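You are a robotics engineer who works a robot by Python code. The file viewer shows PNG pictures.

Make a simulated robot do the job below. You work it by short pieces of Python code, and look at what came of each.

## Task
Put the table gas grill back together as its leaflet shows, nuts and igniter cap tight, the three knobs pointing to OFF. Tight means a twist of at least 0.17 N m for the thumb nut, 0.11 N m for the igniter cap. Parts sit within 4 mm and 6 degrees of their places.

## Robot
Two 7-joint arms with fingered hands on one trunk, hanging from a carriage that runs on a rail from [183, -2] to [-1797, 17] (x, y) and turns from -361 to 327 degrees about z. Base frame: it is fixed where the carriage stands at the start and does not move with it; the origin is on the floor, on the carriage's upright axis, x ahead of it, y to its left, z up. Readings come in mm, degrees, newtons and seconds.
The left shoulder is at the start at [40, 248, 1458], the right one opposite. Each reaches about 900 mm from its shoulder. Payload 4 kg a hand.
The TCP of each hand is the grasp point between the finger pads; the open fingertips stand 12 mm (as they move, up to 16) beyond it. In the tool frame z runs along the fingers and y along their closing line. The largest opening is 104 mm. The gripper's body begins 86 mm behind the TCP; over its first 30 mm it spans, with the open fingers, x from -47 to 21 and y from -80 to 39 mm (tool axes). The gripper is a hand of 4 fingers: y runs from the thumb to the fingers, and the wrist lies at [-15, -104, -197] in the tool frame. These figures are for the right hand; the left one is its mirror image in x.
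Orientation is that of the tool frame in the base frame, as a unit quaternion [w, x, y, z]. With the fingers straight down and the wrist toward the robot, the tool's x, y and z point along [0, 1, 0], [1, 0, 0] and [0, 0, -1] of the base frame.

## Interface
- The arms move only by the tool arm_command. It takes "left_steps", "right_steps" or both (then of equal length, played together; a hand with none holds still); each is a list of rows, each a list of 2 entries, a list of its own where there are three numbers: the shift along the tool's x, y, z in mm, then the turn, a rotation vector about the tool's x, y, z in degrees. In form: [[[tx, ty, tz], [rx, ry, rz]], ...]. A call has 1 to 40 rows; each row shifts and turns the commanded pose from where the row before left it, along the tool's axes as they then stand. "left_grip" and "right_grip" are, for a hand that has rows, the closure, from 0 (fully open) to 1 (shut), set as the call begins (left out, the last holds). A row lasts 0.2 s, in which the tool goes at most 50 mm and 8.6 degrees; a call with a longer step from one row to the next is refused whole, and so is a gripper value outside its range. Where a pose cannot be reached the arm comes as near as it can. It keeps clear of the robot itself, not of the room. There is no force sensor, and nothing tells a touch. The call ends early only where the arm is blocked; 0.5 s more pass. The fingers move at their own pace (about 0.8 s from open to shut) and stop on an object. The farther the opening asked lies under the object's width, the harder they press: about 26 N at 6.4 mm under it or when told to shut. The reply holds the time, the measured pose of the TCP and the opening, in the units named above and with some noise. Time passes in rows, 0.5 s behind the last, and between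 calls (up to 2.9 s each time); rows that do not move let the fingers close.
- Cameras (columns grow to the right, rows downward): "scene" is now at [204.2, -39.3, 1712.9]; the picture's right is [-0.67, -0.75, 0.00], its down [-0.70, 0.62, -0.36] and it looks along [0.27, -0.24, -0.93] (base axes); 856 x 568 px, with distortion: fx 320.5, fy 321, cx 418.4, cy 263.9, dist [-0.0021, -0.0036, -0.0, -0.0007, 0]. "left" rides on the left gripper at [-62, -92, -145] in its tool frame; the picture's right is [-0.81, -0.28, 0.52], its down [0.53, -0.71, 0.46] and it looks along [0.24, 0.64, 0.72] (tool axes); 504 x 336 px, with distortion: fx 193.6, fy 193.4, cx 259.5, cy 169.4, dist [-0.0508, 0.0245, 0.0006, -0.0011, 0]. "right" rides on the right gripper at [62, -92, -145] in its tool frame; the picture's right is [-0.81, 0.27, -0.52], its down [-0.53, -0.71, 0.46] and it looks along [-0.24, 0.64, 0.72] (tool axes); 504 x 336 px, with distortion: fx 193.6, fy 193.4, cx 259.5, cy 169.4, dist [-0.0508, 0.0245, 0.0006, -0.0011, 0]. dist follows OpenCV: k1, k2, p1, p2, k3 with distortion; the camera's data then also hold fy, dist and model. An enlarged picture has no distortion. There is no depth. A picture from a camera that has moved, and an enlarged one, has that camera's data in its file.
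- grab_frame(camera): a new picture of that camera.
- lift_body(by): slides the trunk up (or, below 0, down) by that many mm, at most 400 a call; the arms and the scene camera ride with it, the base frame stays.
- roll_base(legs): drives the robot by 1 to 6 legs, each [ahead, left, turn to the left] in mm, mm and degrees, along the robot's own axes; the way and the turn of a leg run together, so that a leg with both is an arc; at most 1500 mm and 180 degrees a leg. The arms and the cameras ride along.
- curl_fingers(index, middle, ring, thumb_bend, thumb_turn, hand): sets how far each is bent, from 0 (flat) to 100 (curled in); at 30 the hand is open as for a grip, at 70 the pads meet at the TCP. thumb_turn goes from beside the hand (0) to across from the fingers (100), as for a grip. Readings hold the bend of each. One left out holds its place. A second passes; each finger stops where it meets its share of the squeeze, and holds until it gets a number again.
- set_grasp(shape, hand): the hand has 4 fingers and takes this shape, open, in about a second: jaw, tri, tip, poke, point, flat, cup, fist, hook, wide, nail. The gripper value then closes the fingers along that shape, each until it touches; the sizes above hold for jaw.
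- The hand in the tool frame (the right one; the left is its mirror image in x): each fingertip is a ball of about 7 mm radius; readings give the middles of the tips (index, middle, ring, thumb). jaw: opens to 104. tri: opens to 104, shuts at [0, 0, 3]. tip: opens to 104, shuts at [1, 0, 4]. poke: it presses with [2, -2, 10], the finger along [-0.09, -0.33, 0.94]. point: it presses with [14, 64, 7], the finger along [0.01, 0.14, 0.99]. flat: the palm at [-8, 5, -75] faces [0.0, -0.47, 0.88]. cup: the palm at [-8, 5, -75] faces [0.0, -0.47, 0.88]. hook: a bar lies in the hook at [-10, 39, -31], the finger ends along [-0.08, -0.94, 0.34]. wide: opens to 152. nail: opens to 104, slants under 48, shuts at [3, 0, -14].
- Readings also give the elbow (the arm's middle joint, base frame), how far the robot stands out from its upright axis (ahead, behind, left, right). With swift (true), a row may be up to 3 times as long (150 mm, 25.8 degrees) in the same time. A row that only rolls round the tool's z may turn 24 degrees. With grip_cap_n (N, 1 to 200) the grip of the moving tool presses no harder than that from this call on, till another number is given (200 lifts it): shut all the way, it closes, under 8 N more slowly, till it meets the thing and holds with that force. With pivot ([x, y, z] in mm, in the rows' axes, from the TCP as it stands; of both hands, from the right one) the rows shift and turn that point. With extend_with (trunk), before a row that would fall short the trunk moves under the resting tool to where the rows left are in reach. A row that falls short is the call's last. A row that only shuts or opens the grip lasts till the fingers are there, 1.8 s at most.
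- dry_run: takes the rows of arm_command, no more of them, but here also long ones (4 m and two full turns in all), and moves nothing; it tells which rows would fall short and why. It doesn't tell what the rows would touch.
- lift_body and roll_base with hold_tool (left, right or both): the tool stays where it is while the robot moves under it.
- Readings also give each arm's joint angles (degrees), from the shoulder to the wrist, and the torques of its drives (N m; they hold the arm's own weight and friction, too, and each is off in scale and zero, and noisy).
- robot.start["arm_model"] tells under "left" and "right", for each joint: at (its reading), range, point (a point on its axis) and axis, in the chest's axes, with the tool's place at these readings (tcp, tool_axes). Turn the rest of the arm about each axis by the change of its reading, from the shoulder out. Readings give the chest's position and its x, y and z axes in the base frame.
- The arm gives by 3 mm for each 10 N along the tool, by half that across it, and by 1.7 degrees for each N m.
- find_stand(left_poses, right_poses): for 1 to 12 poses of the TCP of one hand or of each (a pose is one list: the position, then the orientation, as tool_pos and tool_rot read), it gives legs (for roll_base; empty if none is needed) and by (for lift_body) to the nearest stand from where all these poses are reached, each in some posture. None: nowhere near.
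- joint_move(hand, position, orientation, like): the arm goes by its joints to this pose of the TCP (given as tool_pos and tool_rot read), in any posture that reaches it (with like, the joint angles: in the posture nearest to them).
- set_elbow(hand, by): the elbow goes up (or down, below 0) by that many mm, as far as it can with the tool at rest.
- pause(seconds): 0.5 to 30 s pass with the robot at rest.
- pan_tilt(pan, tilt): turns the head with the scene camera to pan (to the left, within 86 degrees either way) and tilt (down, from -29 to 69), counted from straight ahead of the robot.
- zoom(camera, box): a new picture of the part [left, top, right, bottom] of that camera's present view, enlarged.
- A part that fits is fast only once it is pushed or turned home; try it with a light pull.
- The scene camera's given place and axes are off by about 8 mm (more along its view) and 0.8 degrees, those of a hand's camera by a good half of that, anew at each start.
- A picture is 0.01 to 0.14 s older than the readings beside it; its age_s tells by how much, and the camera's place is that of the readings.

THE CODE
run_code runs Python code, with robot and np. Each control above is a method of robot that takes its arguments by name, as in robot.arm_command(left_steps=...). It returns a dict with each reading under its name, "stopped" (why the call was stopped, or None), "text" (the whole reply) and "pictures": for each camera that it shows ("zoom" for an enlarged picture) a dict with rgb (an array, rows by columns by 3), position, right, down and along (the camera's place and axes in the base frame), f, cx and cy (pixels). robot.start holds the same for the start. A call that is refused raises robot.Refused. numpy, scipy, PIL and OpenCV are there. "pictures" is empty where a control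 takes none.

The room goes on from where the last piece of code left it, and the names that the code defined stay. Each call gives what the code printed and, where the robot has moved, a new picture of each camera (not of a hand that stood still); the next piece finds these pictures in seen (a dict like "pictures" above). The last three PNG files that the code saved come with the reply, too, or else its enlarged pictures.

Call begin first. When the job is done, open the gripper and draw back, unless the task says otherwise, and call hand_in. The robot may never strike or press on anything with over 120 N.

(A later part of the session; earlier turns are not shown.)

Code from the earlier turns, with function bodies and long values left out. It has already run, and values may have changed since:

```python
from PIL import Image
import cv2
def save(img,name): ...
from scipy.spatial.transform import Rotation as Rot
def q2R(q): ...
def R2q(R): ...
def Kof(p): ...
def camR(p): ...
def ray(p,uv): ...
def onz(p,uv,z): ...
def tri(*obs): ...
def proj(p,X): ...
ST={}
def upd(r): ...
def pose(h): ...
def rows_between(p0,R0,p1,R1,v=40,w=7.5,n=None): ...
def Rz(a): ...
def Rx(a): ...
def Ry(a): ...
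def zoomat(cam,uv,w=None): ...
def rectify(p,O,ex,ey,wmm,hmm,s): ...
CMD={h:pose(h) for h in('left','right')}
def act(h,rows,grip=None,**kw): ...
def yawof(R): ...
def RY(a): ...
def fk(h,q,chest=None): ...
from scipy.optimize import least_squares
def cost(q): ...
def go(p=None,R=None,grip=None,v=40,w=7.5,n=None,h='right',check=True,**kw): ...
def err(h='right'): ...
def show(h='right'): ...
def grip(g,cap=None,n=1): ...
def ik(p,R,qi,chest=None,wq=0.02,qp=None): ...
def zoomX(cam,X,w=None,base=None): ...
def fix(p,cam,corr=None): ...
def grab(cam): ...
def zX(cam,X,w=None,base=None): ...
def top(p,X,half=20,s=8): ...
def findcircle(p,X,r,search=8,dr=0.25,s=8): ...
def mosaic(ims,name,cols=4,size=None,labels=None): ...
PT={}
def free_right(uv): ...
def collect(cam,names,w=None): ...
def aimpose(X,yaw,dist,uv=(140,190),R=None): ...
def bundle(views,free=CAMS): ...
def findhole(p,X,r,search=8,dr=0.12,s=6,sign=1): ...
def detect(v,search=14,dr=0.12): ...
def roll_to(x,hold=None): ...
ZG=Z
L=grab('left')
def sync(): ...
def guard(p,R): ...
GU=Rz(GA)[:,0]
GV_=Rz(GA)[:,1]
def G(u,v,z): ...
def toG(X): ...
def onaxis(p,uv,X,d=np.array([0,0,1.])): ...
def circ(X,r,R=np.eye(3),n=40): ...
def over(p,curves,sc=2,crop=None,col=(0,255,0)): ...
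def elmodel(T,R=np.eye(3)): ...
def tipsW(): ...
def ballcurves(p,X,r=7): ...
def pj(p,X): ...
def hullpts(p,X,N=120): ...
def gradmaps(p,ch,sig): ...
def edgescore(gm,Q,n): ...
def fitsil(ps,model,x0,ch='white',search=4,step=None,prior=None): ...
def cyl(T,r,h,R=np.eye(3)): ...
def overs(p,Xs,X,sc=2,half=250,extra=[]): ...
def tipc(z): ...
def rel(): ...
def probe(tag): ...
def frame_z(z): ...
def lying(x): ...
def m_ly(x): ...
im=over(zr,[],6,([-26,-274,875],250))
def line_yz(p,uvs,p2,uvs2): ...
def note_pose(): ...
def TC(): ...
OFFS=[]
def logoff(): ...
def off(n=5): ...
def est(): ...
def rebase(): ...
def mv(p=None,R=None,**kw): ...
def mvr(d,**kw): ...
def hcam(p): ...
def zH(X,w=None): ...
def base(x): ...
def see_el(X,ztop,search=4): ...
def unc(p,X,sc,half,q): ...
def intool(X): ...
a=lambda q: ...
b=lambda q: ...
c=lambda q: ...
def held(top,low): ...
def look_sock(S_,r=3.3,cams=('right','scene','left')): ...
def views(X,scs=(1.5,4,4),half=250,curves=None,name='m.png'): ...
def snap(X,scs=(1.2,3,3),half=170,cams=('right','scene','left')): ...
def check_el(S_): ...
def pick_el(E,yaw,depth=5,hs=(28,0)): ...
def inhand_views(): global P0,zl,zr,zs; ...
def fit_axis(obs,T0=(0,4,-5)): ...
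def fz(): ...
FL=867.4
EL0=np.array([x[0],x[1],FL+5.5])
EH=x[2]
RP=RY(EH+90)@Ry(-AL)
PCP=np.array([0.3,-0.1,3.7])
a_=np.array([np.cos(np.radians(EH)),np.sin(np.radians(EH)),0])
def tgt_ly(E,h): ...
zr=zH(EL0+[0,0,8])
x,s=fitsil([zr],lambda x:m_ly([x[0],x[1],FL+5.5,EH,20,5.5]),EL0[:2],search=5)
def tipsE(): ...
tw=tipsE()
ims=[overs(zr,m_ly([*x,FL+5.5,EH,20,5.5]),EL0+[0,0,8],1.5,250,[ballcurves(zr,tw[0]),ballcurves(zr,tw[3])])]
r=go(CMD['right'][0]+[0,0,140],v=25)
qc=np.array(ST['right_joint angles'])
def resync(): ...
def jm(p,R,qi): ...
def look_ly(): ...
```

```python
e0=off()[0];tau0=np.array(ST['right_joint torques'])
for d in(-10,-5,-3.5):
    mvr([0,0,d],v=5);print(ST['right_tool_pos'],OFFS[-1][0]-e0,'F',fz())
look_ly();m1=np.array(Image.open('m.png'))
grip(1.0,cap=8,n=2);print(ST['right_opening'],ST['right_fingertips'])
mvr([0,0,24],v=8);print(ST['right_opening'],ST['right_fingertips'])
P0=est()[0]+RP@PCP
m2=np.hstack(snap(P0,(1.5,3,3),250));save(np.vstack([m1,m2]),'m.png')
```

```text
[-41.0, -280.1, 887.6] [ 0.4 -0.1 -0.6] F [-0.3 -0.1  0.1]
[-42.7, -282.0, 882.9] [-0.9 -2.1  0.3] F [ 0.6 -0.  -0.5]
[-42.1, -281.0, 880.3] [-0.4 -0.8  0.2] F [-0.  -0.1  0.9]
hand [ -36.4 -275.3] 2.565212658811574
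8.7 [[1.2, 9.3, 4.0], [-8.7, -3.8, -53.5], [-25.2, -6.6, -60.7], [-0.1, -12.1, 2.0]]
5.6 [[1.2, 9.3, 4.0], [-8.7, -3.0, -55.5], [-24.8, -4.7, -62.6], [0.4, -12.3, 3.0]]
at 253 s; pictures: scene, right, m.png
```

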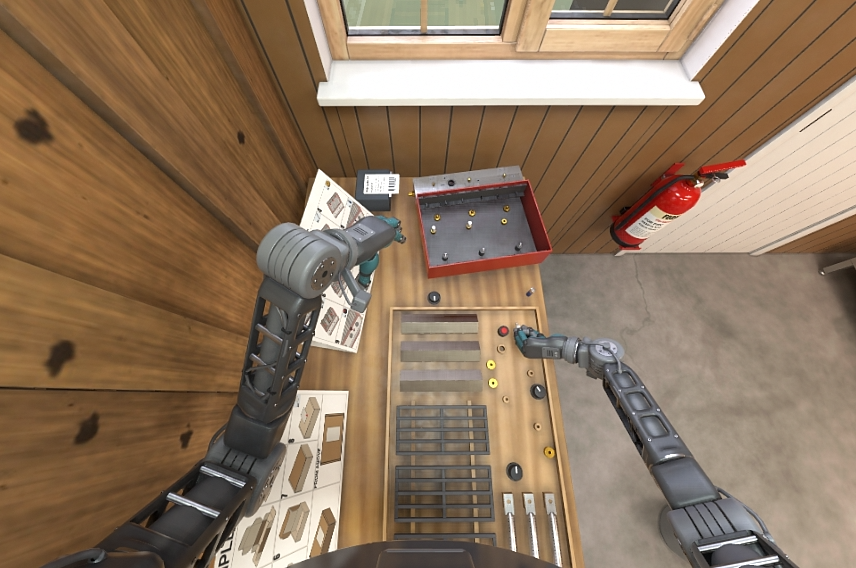

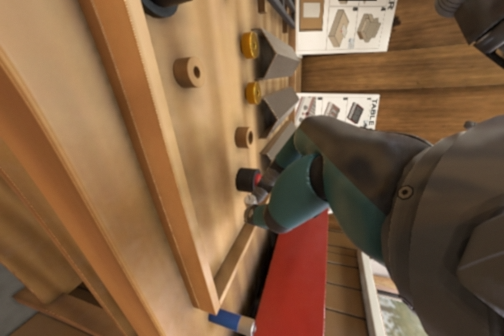

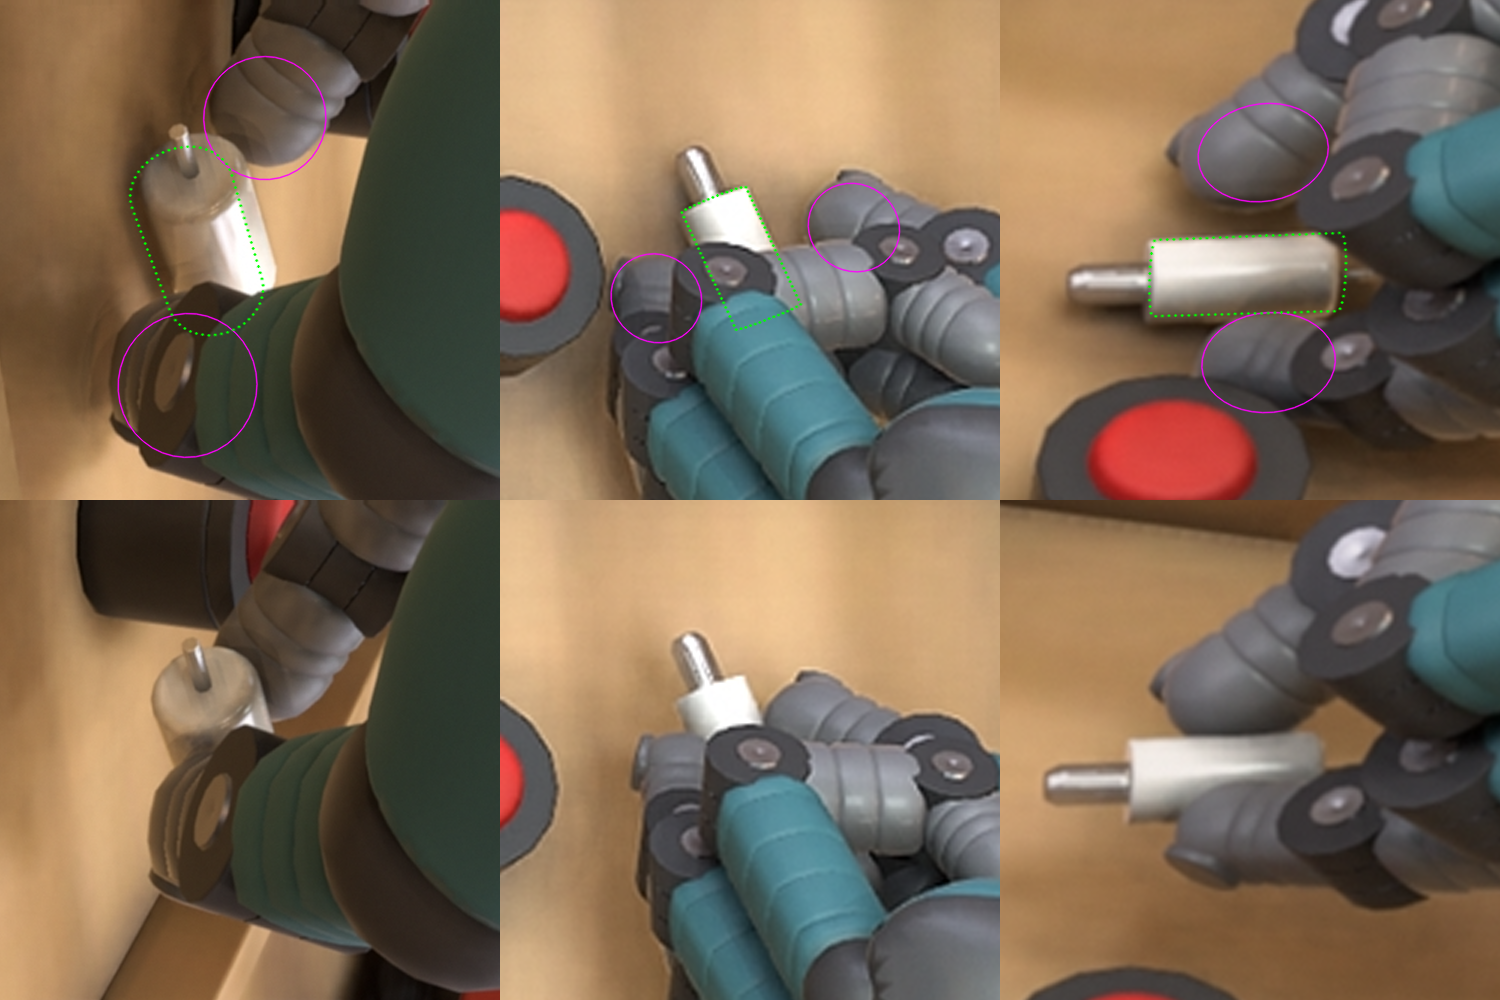

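```python
def fit_axis(ps,obs,T0,d0,prior=None,half=250):
    pe,Re=est();B=frame_z(d0)
    def res(x):
        T=x[:3];d=B@np.array([x[3],x[4],1]);d/=np.linalg.norm(d);out=[]
        for i,h,q,wt in obs:
            p,sc=ps[i];o,v=ray(p,unc(p,P0,sc,half,q));X=pe+Re@(T+h*d)
            if i: X=X+x[2+3*i:5+3*i]
            out.append(np.cross(v,X-o)/.3*wt)
        return np.r_[np.concatenate(out),x[5:]/1.2,prior(T,d) if prior else []]
    s=least_squares(res,np.r_[T0,0,0,np.zeros(6)]);d=B@np.array([s.x[3],s.x[4],1]);d/=np.linalg.norm(d)
    print('top',s.x[:3],'dir',d.round(3).tolist(),'shifts',s.x[5:],'res',np.abs(s.fun).max());return s.x[:3],d
ps=[(zH(P0),1.5),(zX('scene',P0),3),(zX('left',P0),3)]
d0=np.array([-np.cos(np.radians(42)),0,np.sin(np.radians(42))]);d0=RP.T@a_
HT,hd=fit_axis(ps,[(0,0,(202,186),1),(0,-7.5,(192,144),1),(1,28.5,(188,133),1),(1,20,(212,188),1),(2,28.5,(46,285),1),(2,20,(131,280),1)],PCP-8.5*d0,d0,prior=lambda T,d:[(T+8.5*d)[1]/1.0+1.2])
print(d0.round(3).tolist());HP=HT+28.5*hd;print(HP,HT+8.5*hd)
hd,Rc=held(HT,HT+hd)
for yw in(-82,-60,-45):
    R=RY(yw)@Rc;tp=PT['s3']+[0,0,-8.5]-R@HP
    for qi in([0,35,-30,90,0,-60,90],[0,35,-30,90,-120,60,-90]):
        q,e=ik(tp,R,np.array(qi,float),(np.array([-180,2,1560.]),np.eye(3)));print(yw,q,round(e,1),'wrist',toG(tp+R@[-15,-104,-197]),'cam',toG(tp+R@[62,-92,-145]))
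```

```text
top [ 9.3  1.  -0.1] dir [-0.626, -0.049, 0.778] shifts [ 0.7 -0.2  0.3  1.   0.6 -0.2] res 1.7539243924804393
[-0.669, 0.0, 0.743]
[-8.5 -0.4 22.1] [4.  0.6 6.5]
-82 [  9.3  25.  -54.4  71.7 -33.3 -69.4 164.8] 0.0 wrist [-140.5   -1.8 1057.9] cam [ -48.1  -14.9 1066.2]
-82 [  56.4   20.7 -136.3   71.7 -162.    75.    26.6] 0.0 wrist [-140.5   -1.8 1057.9] cam [ -48.1  -14.9 1066.2]
-60 [  1.1  30.6 -45.1  76.6 -42.5 -46.4 153.7] 0.0 wrist [-172.9  -62.7 1057.9] cam [ -82.3  -40.2 1066.2]
-60 [  -5.7  -21.    30.2   74.6 -162.     5.9 -165.2] 13.3 wrist [-172.9  -62.7 1057.9] cam [ -82.3  -40.2 1066.2]
-45 [ -2.3  32.7 -38.3  76.2 -46.3 -28.3 146.2] 0.0 wrist [-180.7 -109.3 1057.9] cam [ -99.1  -64.1 1066.2]
-45 [ -10.8   -4.5   12.9   76.2 -162.    11.8 -151.7] 0.1 wrist [-180.7 -109.3 1057.9] cam [ -99.1  -64.1 1066.2]
at 253 s; pictures: 807_zoom.png, 809_zoom.png, 811_zoom.png
```

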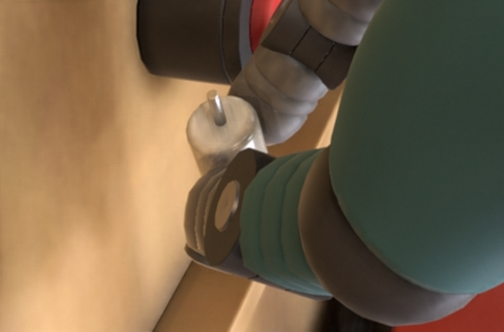

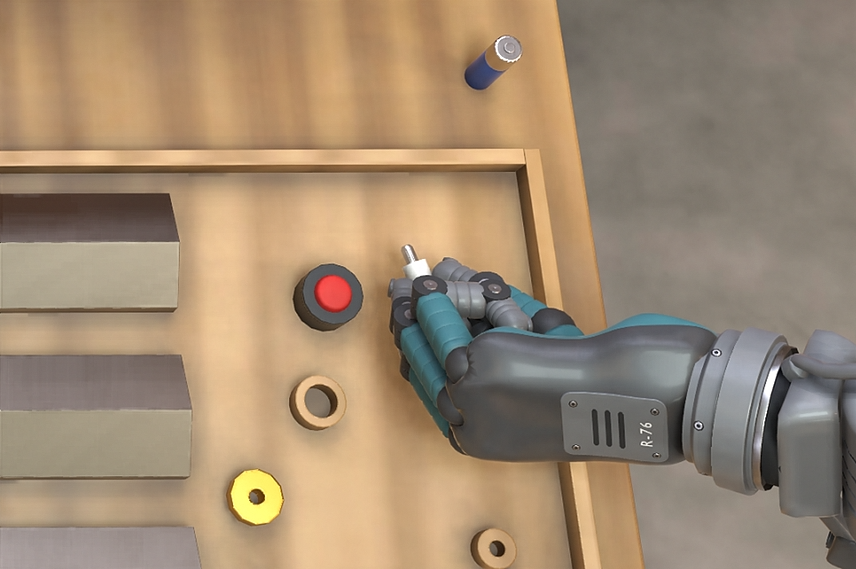

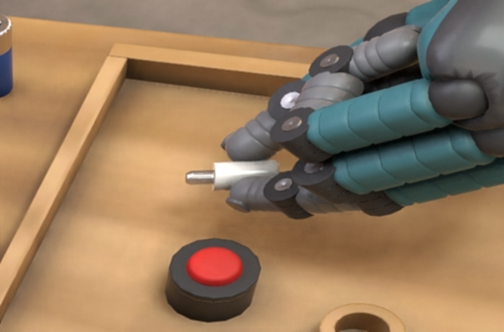

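```python
def handcrop(Xt,w=84,sc=1):
    t,Rc_=TC();b=fix(dict(position=t,right=Rc_[:,0],down=Rc_[:,1],along=Rc_[:,2],f=193.6,fy=193.4,cx=259.5,cy=169.4,dist=np.array([-0.0508,0.0245,0.0006,-0.0011,0])),'right')
    im=zoomat('right',proj(b,Xt),w)['rgb'];return cv2.resize(im,None,fx=sc,fy=sc,interpolation=cv2.INTER_CUBIC)
ims=[handcrop([3,0,3])]
for i in range(2):
    upd(robot.pause(seconds=4));print(ST['right_opening'],ST['right_fingertips']);ims.append(handcrop([3,0,3]))
mosaic(ims,'m.png',3)
```

```text
5.5 [[1.2, 9.3, 4.0], [-9.4, -2.9, -55.0], [-25.2, -6.0, -63.0], [0.4, -12.3, 3.0]]
5.5 [[1.2, 9.3, 4.0], [-9.4, -2.9, -55.0], [-25.2, -6.0, -63.0], [0.4, -12.3, 3.0]]
at 261 s; pictures: scene, m.png
```

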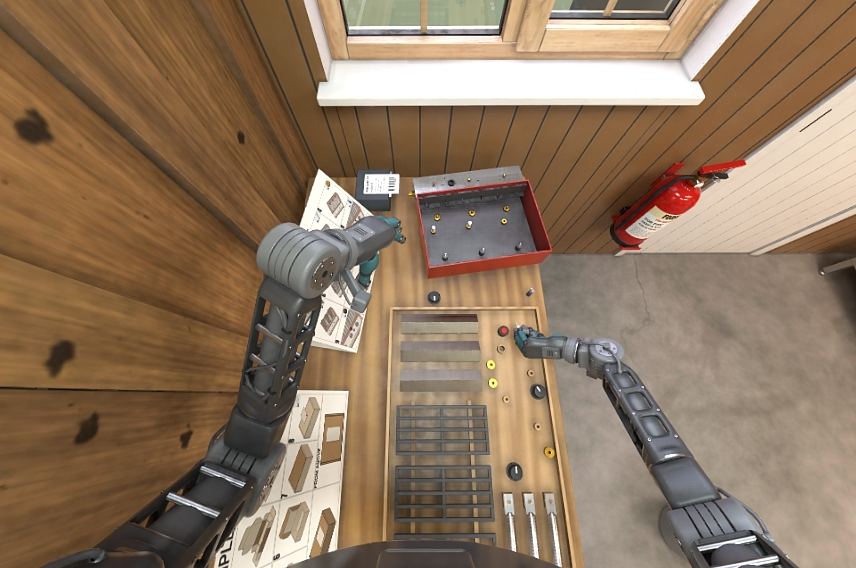

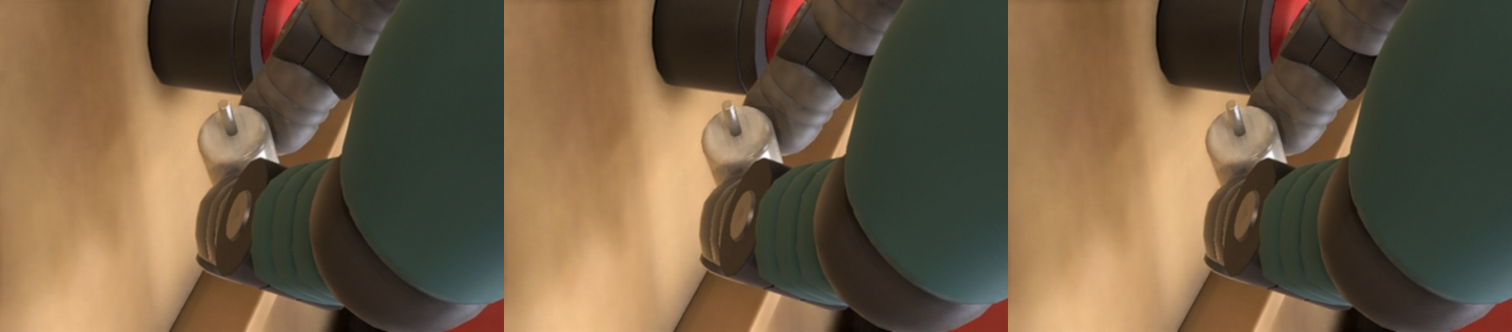

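```python
R=RY(-70)@Rc
mv([-60,-250,1000],RP,v=25)
mv([-60,-230,1020],RY(90),w=6);mv([-60,-230,1020],RY(45),w=6);mv([-60,-230,1020],RY(0),w=6);show()
mv([-60,-230,1050],R,w=6);show();print(ST['right_opening'])
base(-180)
def gtop(p,z,u0=-200,u1=220,v0=-230,v1=200,s=2.5,step=20):
    im=np.ascontiguousarray(rectify(p,G(u1,v1,z),-GV_,-GU,v1-v0,u1-u0,s))
    for v in range(-400,400,step):
        if v0<v<v1: x=int((v1-v)*s);cv2.line(im,(x,0),(x,8),(0,255,0));cv2.putText(im,str(v),(x-12,20),0,.33,(0,255,0))
    for u in range(-400,400,step):
        if u0<u<u1: y=int((u1-u)*s);cv2.line(im,(0,y),(8,y),(0,255,0));cv2.putText(im,str(u),(10,y+4),0,.33,(0,255,0))
    return im
ZG2=fix(ZG['raw'],'scene');L2=fix(L['raw'],'left')
for n,a,b in [('FL',(229,176),(307,211)),('FR',(633,120),(349,96)),('BR',(724,405),(473,89)),('BL',(272,472),(443,254))]:
    X,e=tri((ZG2,a),(L2,b));print(n,toG(X),e)
save(gtop(ZG2,970),'m.png')
```

```text
Traceback (most recent call last):
  File "code65", line 4, in <module>
    mv([-60,-230,1020],RY(90),w=6);mv([-60,-230,1020],RY(45),w=6);mv([-60,-230,1020],RY(0),w=6);show()
                                                                  ~~^^^^^^^^^^^^^^^^^^^^^^^^^^^
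  File "code41", line 25, in mv
    guard(p,R);r=go(p,R,**kw);e=logoff()
                 ~~^^^^^^^^^^
  File "code18", line 12, in go
    raise RuntimeError('dry run: '+t)
RuntimeError: dry run: right hand would fall short: row 6, 7, 8 (row 6: joint 5, 7 at its end (1 is at the shoulder); short by 2.0 mm and 3.0 degrees; another posture of the arm reaches the last pose; with extend_with the robot looks for a place from which the rows are in reach)
right fingertips at the last pose, as now bent (base frame): [[-50.0, -229.0, 1016.0], [-64.0, -239.0, 1074.0], [-66.0, -255.0, 1082.0], [-72.0, -229.0, 1017.0]]
at 267 s; pictures: scene, right
```

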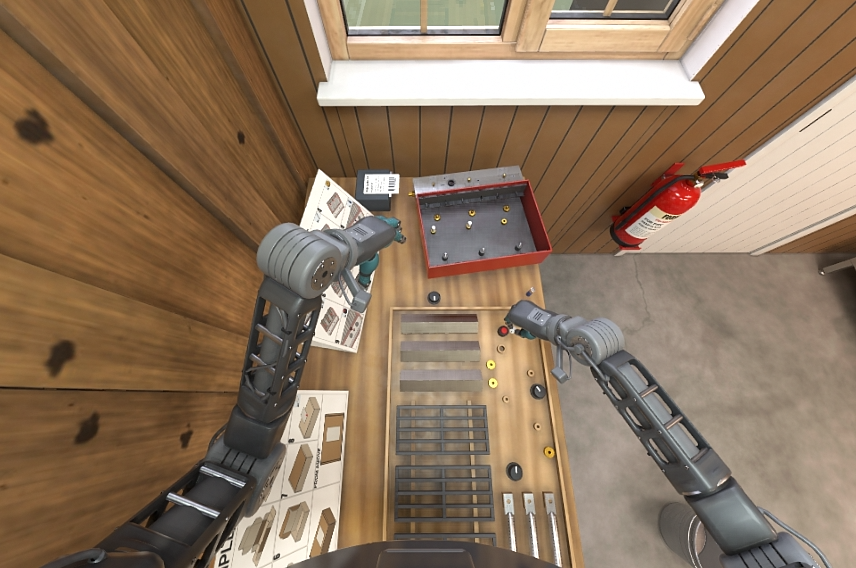

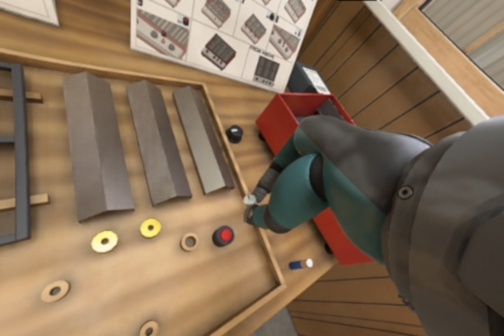

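```python
show();mv([-80,-200,1060],RY(45))
jm([-80,-200,1060],RY(20),[0,45,-40,105,15,-40,40])
print(ST['right_opening'])
R=RY(-70)@Rc
mv([-80,-200,1060],R,w=6);show();print(ST['right_opening'])
im=handcrop([3,0,3]);save(im,'a.png')
base(-180)
def gtop(p,z,u0=-200,u1=220,v0=-230,v1=200,s=2.5,step=20):
    im=np.ascontiguousarray(rectify(p,G(u1,v1,z),-GV_,-GU,v1-v0,u1-u0,s))
    for v in range(-400,400,step):
        if v0<v<v1: x=int((v1-v)*s);cv2.line(im,(x,0),(x,8),(0,255,0));cv2.putText(im,str(v),(x-12,20),0,.33,(0,255,0))
    for u in range(-400,400,step):
        if u0<u<u1: y=int((u1-u)*s);cv2.line(im,(0,y),(8,y),(0,255,0));cv2.putText(im,str(u),(10,y+4),0,.33,(0,255,0))
    return im
ZG2=fix(ZG['raw'],'scene');L2=fix(L['raw'],'left')
for n,a,b in [('FL',(229,176),(307,211)),('FR',(633,120),(349,96)),('BR',(724,405),(473,89)),('BL',(272,472),(443,254))]:
    X,e=tri((ZG2,a),(L2,b));print(n,toG(X),e)
save(gtop(ZG2,970),'m.png')
```

```text
t 267.3 pos [ -60.2 -230.7 1021.2] yaw 44.7 err [-0.2 -0.7  1.2] [-0.08, 0.41, -0.28] open 6.0 q [-17.1, 38.8, -16.3, 109.6, -133.1, 46.3, 151.7] elb [-439.4, -441.0, 1307.6]
Traceback (most recent call last):
  File "code66", line 3, in <module>
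    jm([-80,-200,1060],RY(20),[0,45,-40,105,15,-40,40])
    ~~^^^^^^^^^^^^^^^^^^^^^^^^^^^^^^^^^^^^^^^^^^^^^^^^^
  File "code61", line 6, in jm
    r=upd(robot.joint_move(hand='right',position=list(map(float,p)),orientation=R2q(R),like=q.tolist()))
          ~~~~~~~~~~~~~~~~^^^^^^^^^^^^^^^^^^^^^^^^^^^^^^^^^^^^^^^^^^^^^^^^^^^^^^^^^^^^^^^^^^^^^^^^^^^^^
Refused: it found no way there; nothing moved
at 268 s; pictures: scene, right
```

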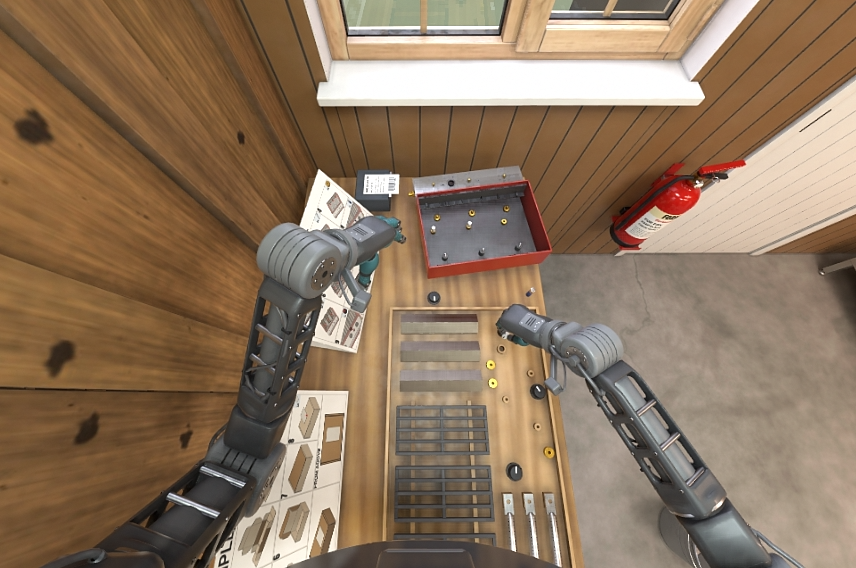

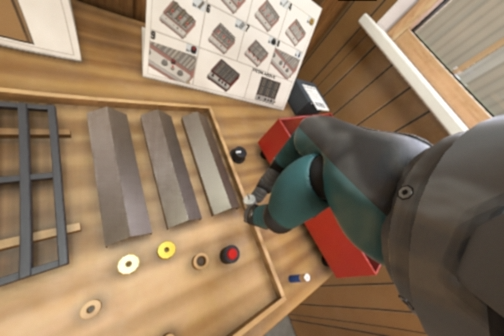

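```python
mv([-80,-240,1140],RY(55));show()
ok=False
for p_,yw in(([-80,-260,1030],30),([-40,-280,1030],45),([-60,-280,1010],10)):
    try: jm(p_,RY(yw),[0,50,-45,100,20,-30,30]);ok=True;break
    except robot.Refused as e_: print(p_,e_)
print(ok,ST['right_opening'])
```

```text
t 269.3 pos [ -81.1 -238.9 1142.2] yaw 54.7 err [-1.1  1.1  2.2] [-0.44, 0.14, -0.28] open 8.6 q [-22.1, 47.1, -3.7, 127.5, -121.2, 60.4, 149.0] elb [-449.0, -476.6, 1347.2]
[-80, -260, 1030] it found no way there; nothing moved
[-40, -280, 1030] it found no way there; nothing moved
[-60, -280, 1010] it found no way there; nothing moved
False 8.6
at 269 s; pictures: scene, right
```

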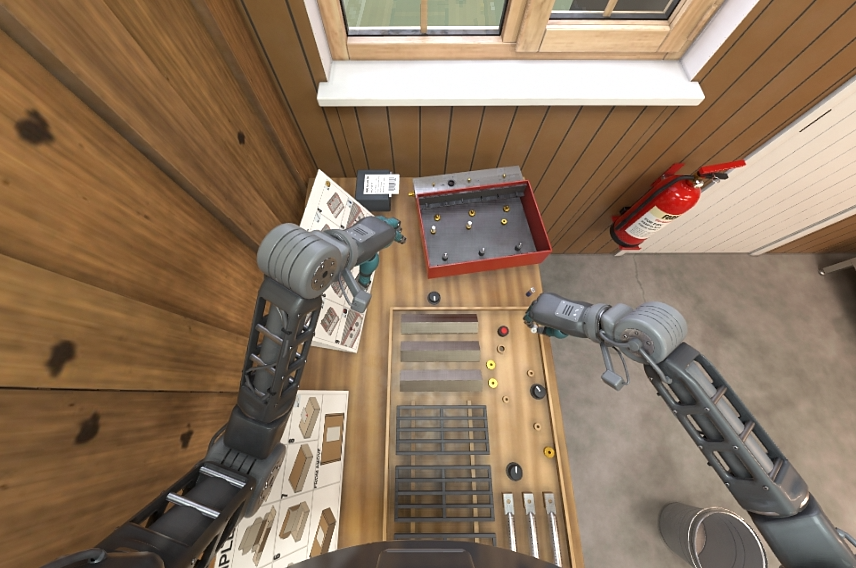

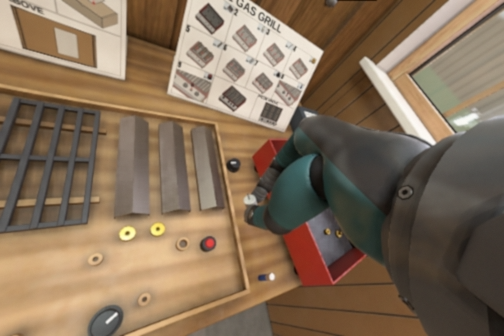

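```python
def jstep(dq):
    q=np.array(ST['right_joint angles']);p0,R0,_=fk('right',q);p1,R1,_=fk('right',q+dq)
    pc,Rc_=CMD['right'];pn=pc+(p1-p0);Rn=R1@R0.T@Rc_
    assert pn[2]>1000 and pn[1]<-100,pn
    guard(pn,Rn);go(pn,Rn,v=30,w=6,check=False)
def wrist_to(q5,q6,q7,step=14,nmax=14):
    for i in range(nmax):
        q=np.array(ST['right_joint angles']);d=np.array([q5,q6,q7])-q[4:]
        if np.abs(d).max()<5: break
        d*=min(1,step/np.abs(d).max());jstep(np.r_[0,0,0,0,d]);print(ST['right_joint angles'],ST['right_tool_pos'],ST['right_opening'])
mv([-150,-260,1030],RY(60));show()
wrist_to(-75,20,90,step=18)
```

```text
t 270.6 pos [-149.1 -260.5 1030.5] yaw 60.1 err [ 0.9 -0.5  0.5] [0.11, -0.03, 0.09] open 8.6 q [-34.5, 46.1, -6.3, 117.0, -116.2, 45.4, 127.6] elb [-494.5, -472.7, 1358.2]
[-34.9, 42.9, -4.4, 117.1, -100.0, 37.2, 110.6] [-113.9, -224.8, 1064.2] 8.6
[-35.3, 35.7, -0.1, 117.0, -87.8, 31.5, 97.3] [-67.3, -219.5, 1102.6] 7.8
[-35.1, 29.0, 3.2, 117.3, -83.2, 25.8, 93.8] [-30.5, -234.1, 1129.9] 7.8
[-34.8, 24.3, 5.5, 117.1, -78.9, 24.5, 90.7] [-16.6, -242.2, 1143.9] 7.8
at 275 s; pictures: scene, right
```

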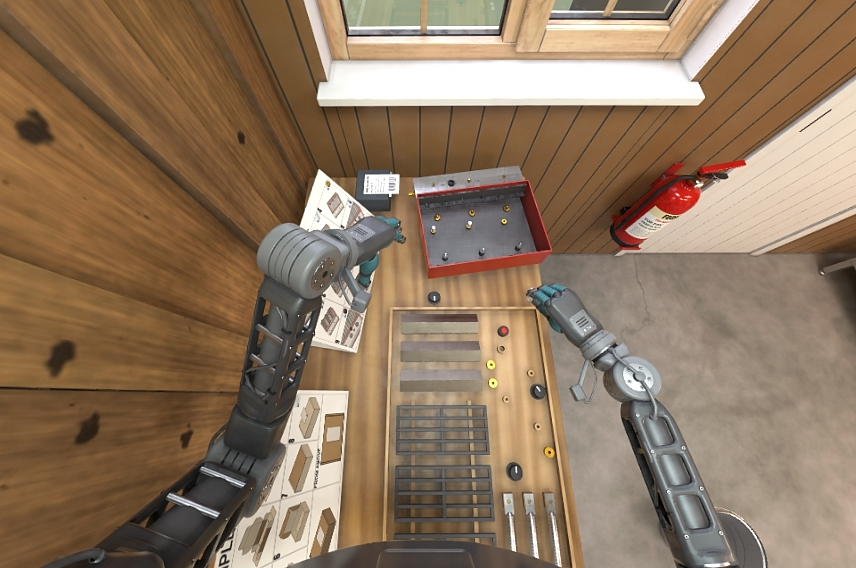

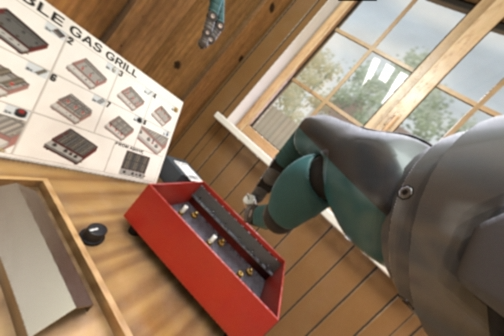

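```python
def jrot(dq,dp=np.zeros(3)):
    q=np.array(ST['right_joint angles']);p0,R0,_=fk('right',q);p1,R1,_=fk('right',q+dq)
    pc,Rc_=CMD['right'];go(pc+dp,R1@R0.T@Rc_,v=30,w=6,check=False);print(ST['right_joint angles'],ST['right_tool_pos'],ST['right_opening'])
for i in range(7):
    q=ST['right_joint angles']
    if q[5]<-18 or abs(q[4])>120: break
    jrot(np.array([0,0,0,0,np.clip(-55-q[4],-15,15),-8,-np.clip(-55-q[4],-15,15)]))
```

```text
[-36.5, 12.8, 7.4, 117.1, -73.6, 23.4, 76.0] [-17.1, -243.7, 1144.1] 7.8
[-38.0, 4.2, 6.9, 117.4, -64.5, 19.2, 59.2] [-16.0, -243.6, 1145.2] 7.9
[-38.9, -1.9, 4.8, 119.1, -63.7, 12.1, 52.4] [-15.8, -242.7, 1144.4] 7.6
[-39.5, -3.8, 1.1, 121.1, -60.4, 1.5, 45.3] [-15.8, -242.5, 1144.0] 7.6
[-38.7, -1.9, -3.9, 123.4, -59.5, -12.4, 43.6] [-15.7, -243.1, 1144.1] 7.6
[-35.2, 5.4, -11.0, 125.4, -56.5, -31.6, 43.6] [-15.3, -243.0, 1144.5] 7.6
at 280 s; pictures: scene, right
```

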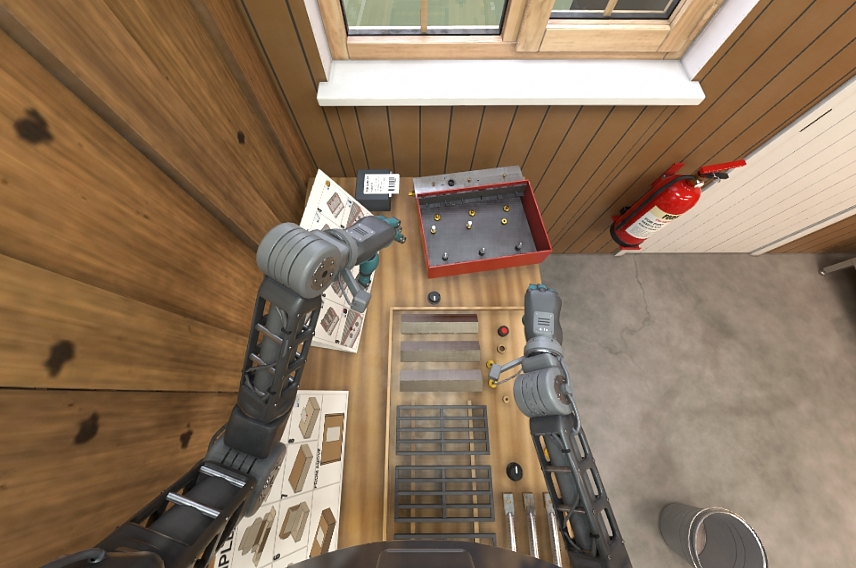

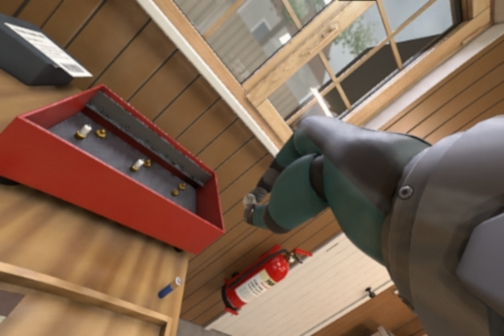

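```python
resync()
R=RY(-70)@Rc
mv([-30,-220,1060],RY(-25),w=6);show()
mv([-30,-220,1060],R,w=6);show();print(ST['right_opening'])
im=handcrop([3,0,3]);save(im,'a.png')
base(-180)
def gtop(p,z,u0=-200,u1=220,v0=-230,v1=200,s=2.5,step=20):
    im=np.ascontiguousarray(rectify(p,G(u1,v1,z),-GV_,-GU,v1-v0,u1-u0,s))
    for v in range(-400,400,step):
        if v0<v<v1: x=int((v1-v)*s);cv2.line(im,(x,0),(x,8),(0,255,0));cv2.putText(im,str(v),(x-12,20),0,.33,(0,255,0))
    for u in range(-400,400,step):
        if u0<u<u1: y=int((u1-u)*s);cv2.line(im,(0,y),(8,y),(0,255,0));cv2.putText(im,str(u),(10,y+4),0,.33,(0,255,0))
    return im
ZG2=fix(ZG['raw'],'scene');L2=fix(L['raw'],'left')
for n,a,b in [('FL',(229,176),(307,211)),('FR',(633,120),(349,96)),('BR',(724,405),(473,89)),('BL',(272,472),(443,254))]:
    X,e=tri((ZG2,a),(L2,b));print(n,toG(X),e)
save(gtop(ZG2,970),'m.png')
```

```text
t 281.7 pos [ -29.9 -221.  1059.3] yaw -24.7 err [ 0.1 -1.  -0.7] [-0.22, 0.13, 0.25] open 7.6 q [-18.5, 13.1, -16.8, 117.7, -20.3, -70.4, 48.2] elb [-463.7, -308.0, 1250.0]
t 284.2 pos [ -30.  -221.5 1060.3] yaw -70.8 err [ 0.  -1.5  0.3] [-0.18, -0.01, 0.22] open 7.6 q [-27.1, 12.7, -22.0, 113.7, -50.9, -60.1, 125.1] elb [-511.6, -301.2, 1265.3]
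7.6
base [-177.8    2.2 1562.1] hd -0.49 [526.0, 154.0, 338.0, 376.0]
FL [111.7 150.9 922.2] [2.5 2.5]
FR [  94.3 -197.5  977.6] [1.7 1.7]
BR [-152.4 -197.2  979.1] [0.3 0.3]
BL [-151.9  157.3  995.2] [0.4 0.4]
at 286 s; pictures: scene, right, left, a.png, m.png
```

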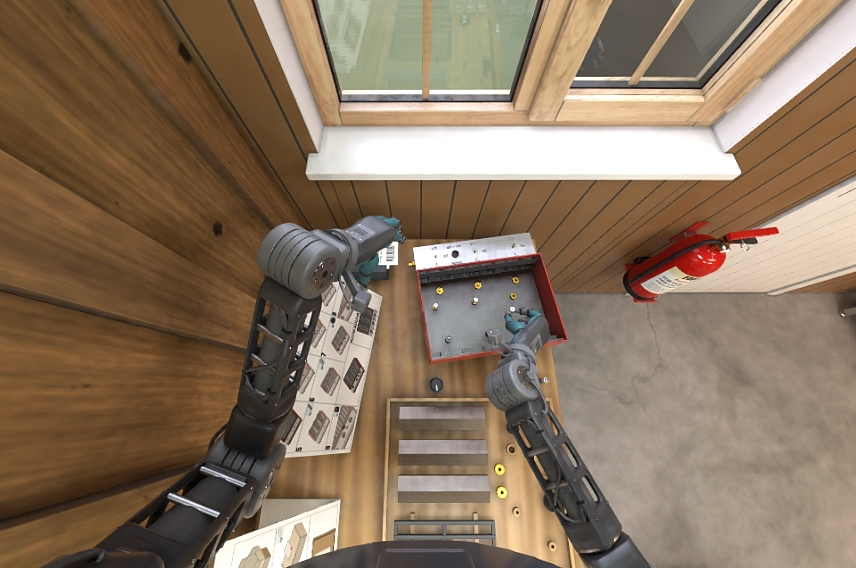

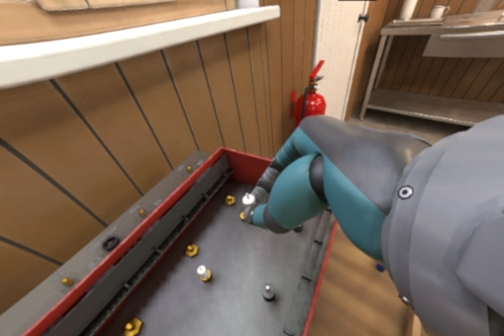

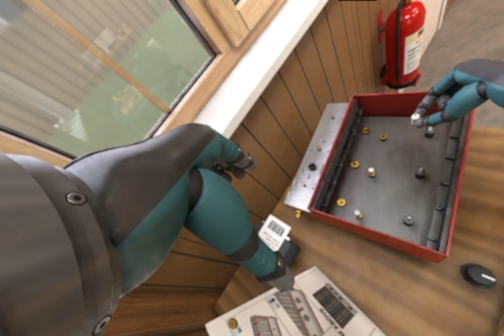

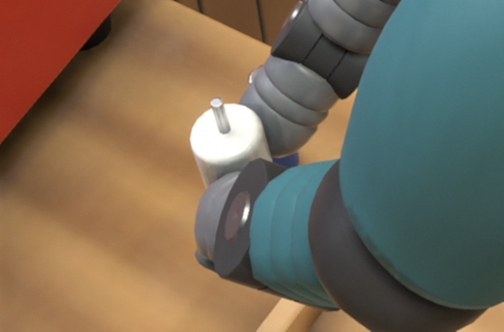

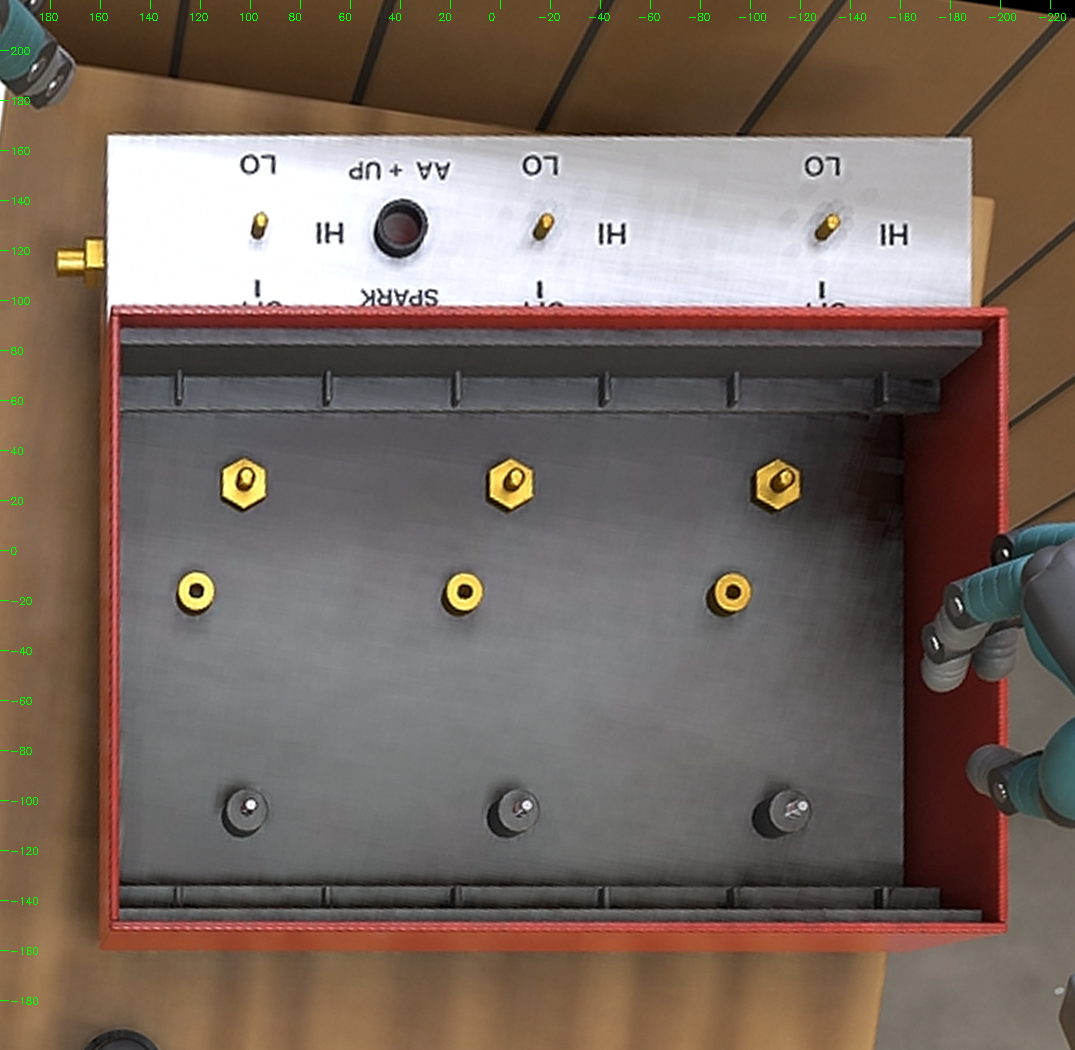

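```python
S_=PT['s3'].copy()
mv(S_+[0,0,120]-R@HP,R,v=25);mv(S_+[0,0,70]-R@HP,R,v=15);mv(S_+[0,0,40]-R@HP,R,v=10);mv(S_+[0,0,20]-R@HP,R,v=10);show()
o=look_sock(S_)
pe,Re=est();P0=pe+Re@(HT+10*hd)
ps=[(zH(P0),2),(zX('scene',P0),4),(zX('left',P0),4)]
mosaic([over(p,[],s_,(P0,250)) for p,s_ in ps],'a.png',3)
```

```text
t 291.3 pos [ 298.6 -276.7  947. ] yaw -70.8 err [-1.1 -0.4 -0.6] [-0.04, 0.01, 0.15] open 7.6 q [-10.2, 12.6, -19.6, 82.2, -50.9, -46.0, 136.4] elb [-168.4, -308.7, 1240.1]
right hole [ 4.2 -2.2  0. ] score 1.4
scene hole [ 0.1 -3.8  0. ] score 1.5
left hole [0.1 1.1 0. ] score 3.1
at 291 s; pictures: scene, right, m.png, a.png
```

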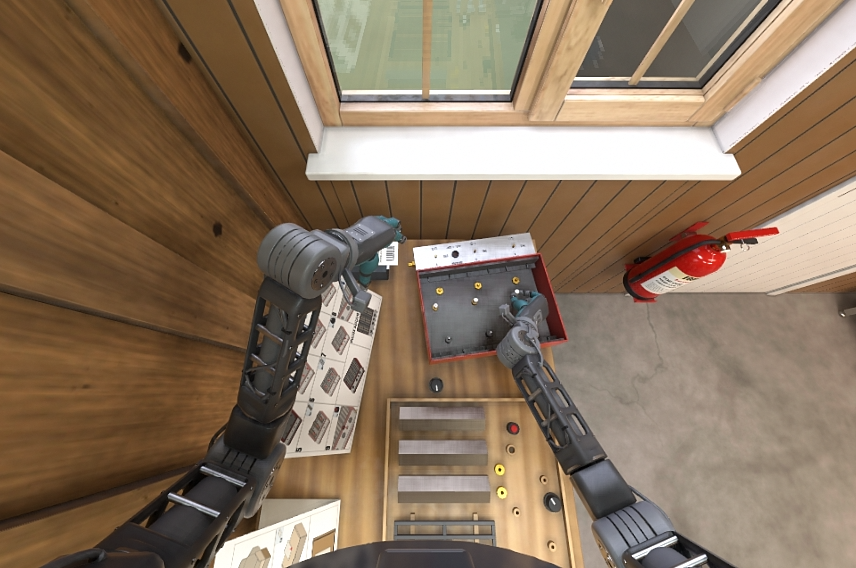

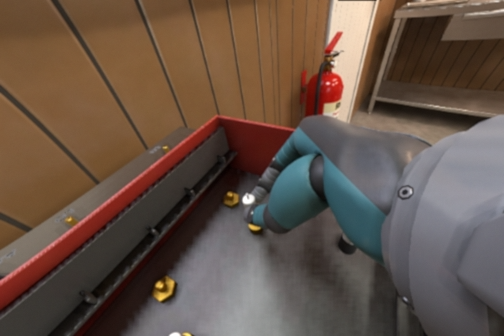

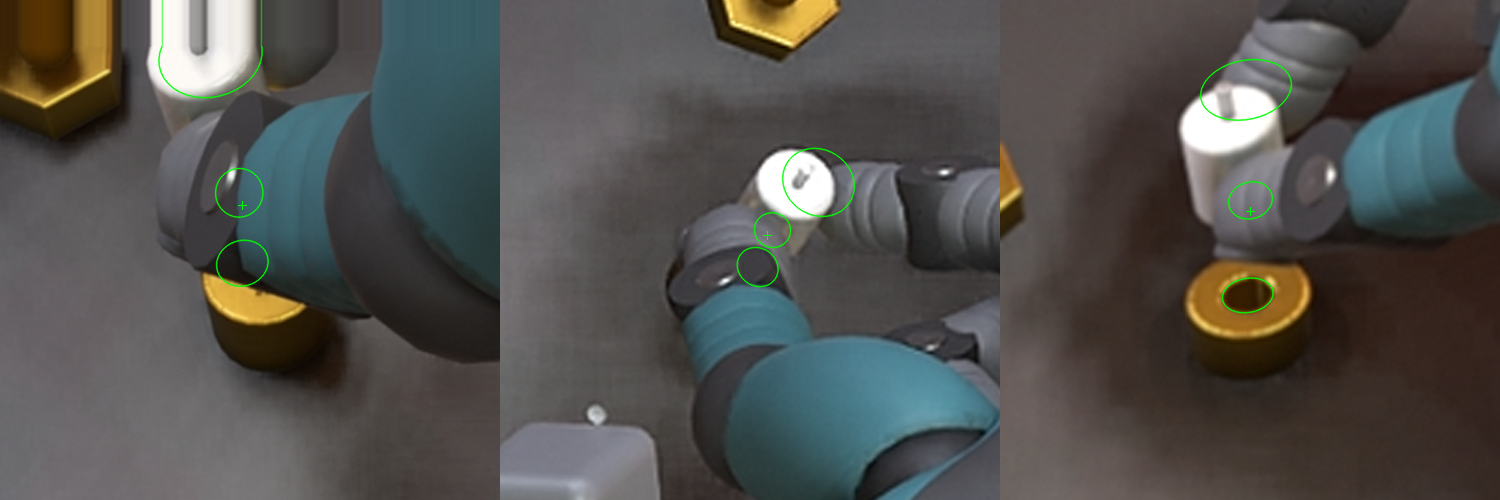

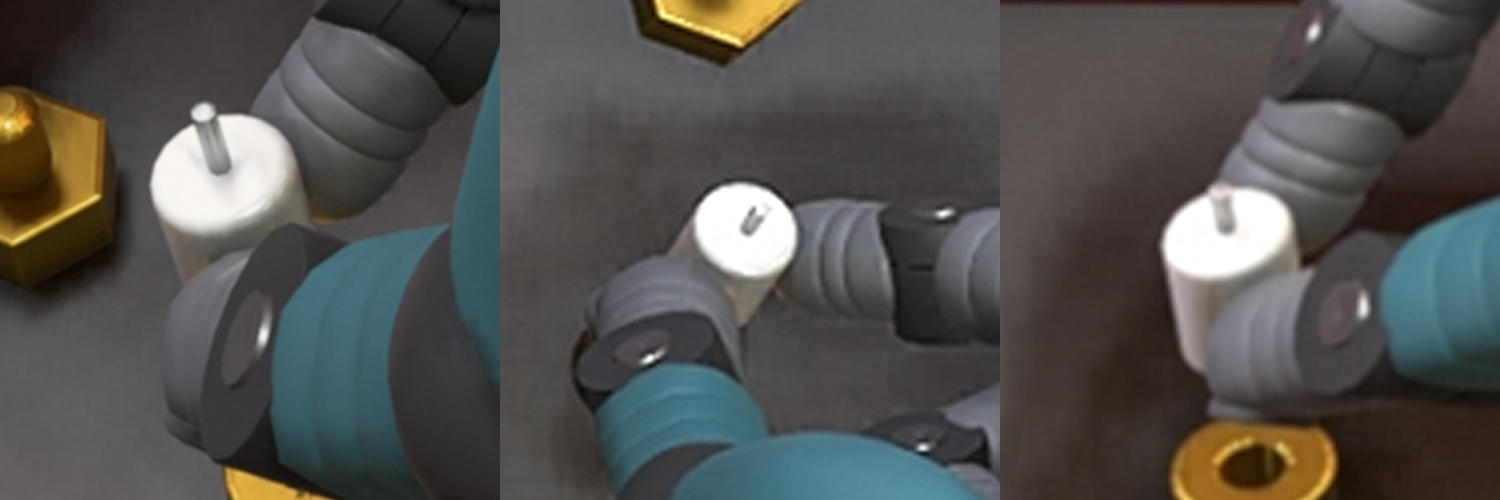

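```python
U=lambda i,q:(ps[i][0],unc(ps[i][0],P0,ps[i][1],250,q))
B_,e=tri(U(1,(248,229)),U(2,(226,227)));print('top s+l',B_-S_,e)
T_,e=tri(U(1,(265,208)),U(2,(219,188)));print('tip s+l',T_-S_,e)
B3,e=tri(U(0,(220,167)),U(1,(248,229)),U(2,(226,227)));print('top 3',B3-S_,e)
T3,e=tri(U(0,(204,112)),U(1,(265,208)),U(2,(219,188)));print('tip 3',T3-S_,e,(T3-B3))
ims=[];xs=[]
for i in range(3):
    p=ps[i][0]
    x,s=fitsil([p],lambda x:[cyl([x[0],x[1],B_[2]],5.6,20,Rot.from_rotvec(np.radians([x[2],x[3],0])).as_matrix())],[B_[0],B_[1],0,0],step=[.5,.5,2,2],search=4,prior=lambda x:0.003*(x[2]**2+x[3]**2))
    print(i,x-[S_[0],S_[1],0,0],s);xs.append(x)
    ims.append(overs(p,[cyl([x[0],x[1],B_[2]],5.6,20)],P0,ps[i][1],250,[[[x[0],x[1],B_[2]],[x[0],x[1],B_[2]+7.5]]]))
mosaic(ims,'m.png',3)
# bias of the two outer cameras on a seated electrode
for cam in('scene','left'):
    z=zX(cam,PT['s2']+[0,0,10]);x,s=fitsil([z],lambda x:[circ([x[0],x[1],925],5.6)],PT['s2'][:2],search=4);print(cam,x-PT['s2'][:2],s)
z=zH(PT['s2']+[0,0,10]);x,s=fitsil([z],lambda x:[circ([x[0],x[1],925],5.6)],PT['s2'][:2],search=5);print('hand',x-PT['s2'][:2],s)
```

```text
top s+l [ 0.9  2.1 44.4] [0.4 0.4]
tip s+l [ 1.6  1.7 50.4] [0.4 0.4]
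top 3 [ 0.4  2.4 47.5] [2.4 1.  1.6]
tip 3 [ 0.9  2.3 54. ] [2.3 0.9 1.7] [ 0.5 -0.1  6.5]
0 [ 3.3 -1.9 -1.  -0.3] 2.3998423354506717
1 [ 0.5  2.3 -5.  -0.8] 4.735243928058972
2 [ 1.2  2.2 -2.   1.2] 4.826198531263175
scene [-0.   0.3] 6.359669759113645
left [0.  1.3] 5.881773594634923
hand [ 1.5 -3.4] 1.2263576802133298
at 291 s; pictures: m.png
```

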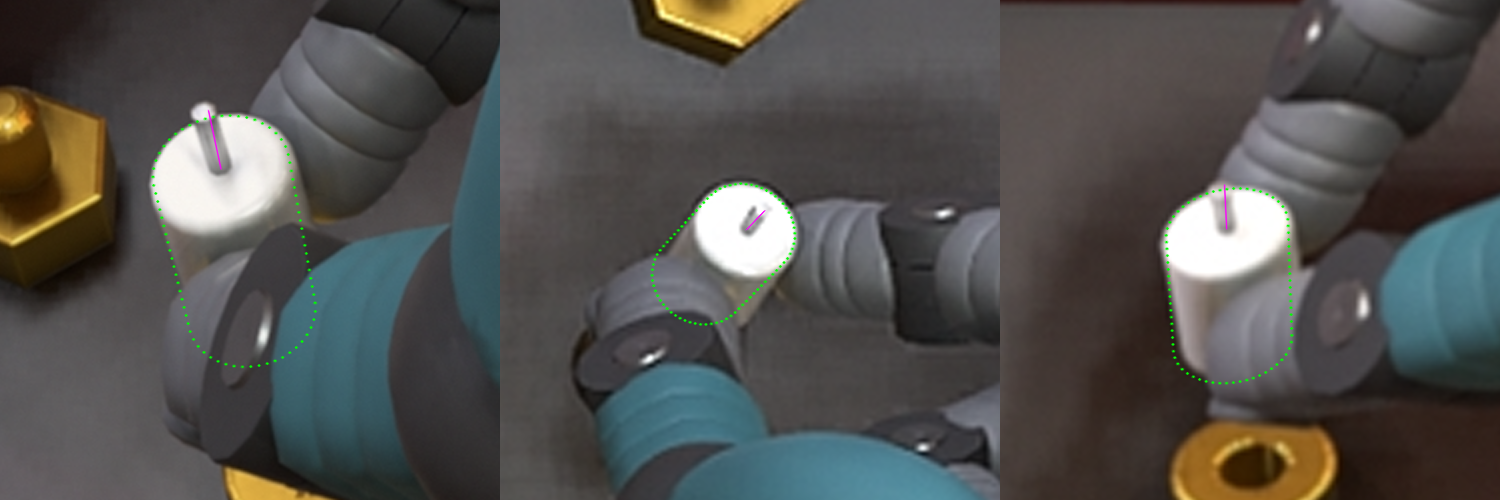

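```python
Ttop=S_+[0.3,2.7,46.7];dR=Ry(-2.8)
pc,Rcm=CMD['right'];mv(Ttop+dR@(pc-Ttop)+[-0.3,-2.5,0],dR@Rcm)
mvr([0,0,-13],v=6);e0=off(3)[0];tau0=np.array(ST['right_joint torques'])
def topcheck(h):
    out=[];X=S_+[0,0,h];r=[]
    for cam in('scene','left'):
        z=zX(cam,X);x,s=fitsil([z],lambda x:[circ([x[0],x[1],X[2]],5.6)],X[:2],search=4);r.append(x-S_[:2])
        out.append(over(z,[circ(X,5.6),circ(S_,8)],3,(X-[0,0,10],150)))
    print('  top off (scene,left)',*r);return [handcrop([3,0,3])[16:316,100:400]]+out
h=33.7;ims=topcheck(h)
for d in(-5,-3,-3):
    mvr([0,0,d],v=2.5);h+=d;print('h',h,OFFS[-1][0]-e0,ST['right_opening'],'F',fz());ims+=topcheck(h)
    if fz()[2]>5: break
mosaic(ims,'m.png',6)
```

```text
top off (scene,left) [-1.3 -0.1] [-1.3  1.7]
h 28.700000000000003 [ 0.7 -0.2 -0.9] 7.6 F [ 0.5 -0.7 -0.6]
  top off (scene,left) [-0.9 -0.1] [-0.8  2.1]
h 25.700000000000003 [ 0.9 -0.7  2.2] 7.6 F [-1.6  0.5  5.7]
  top off (scene,left) [ 1.6 -2.7] [ 1.7 -1.9]
at 295 s; pictures: scene, right, m.png
```

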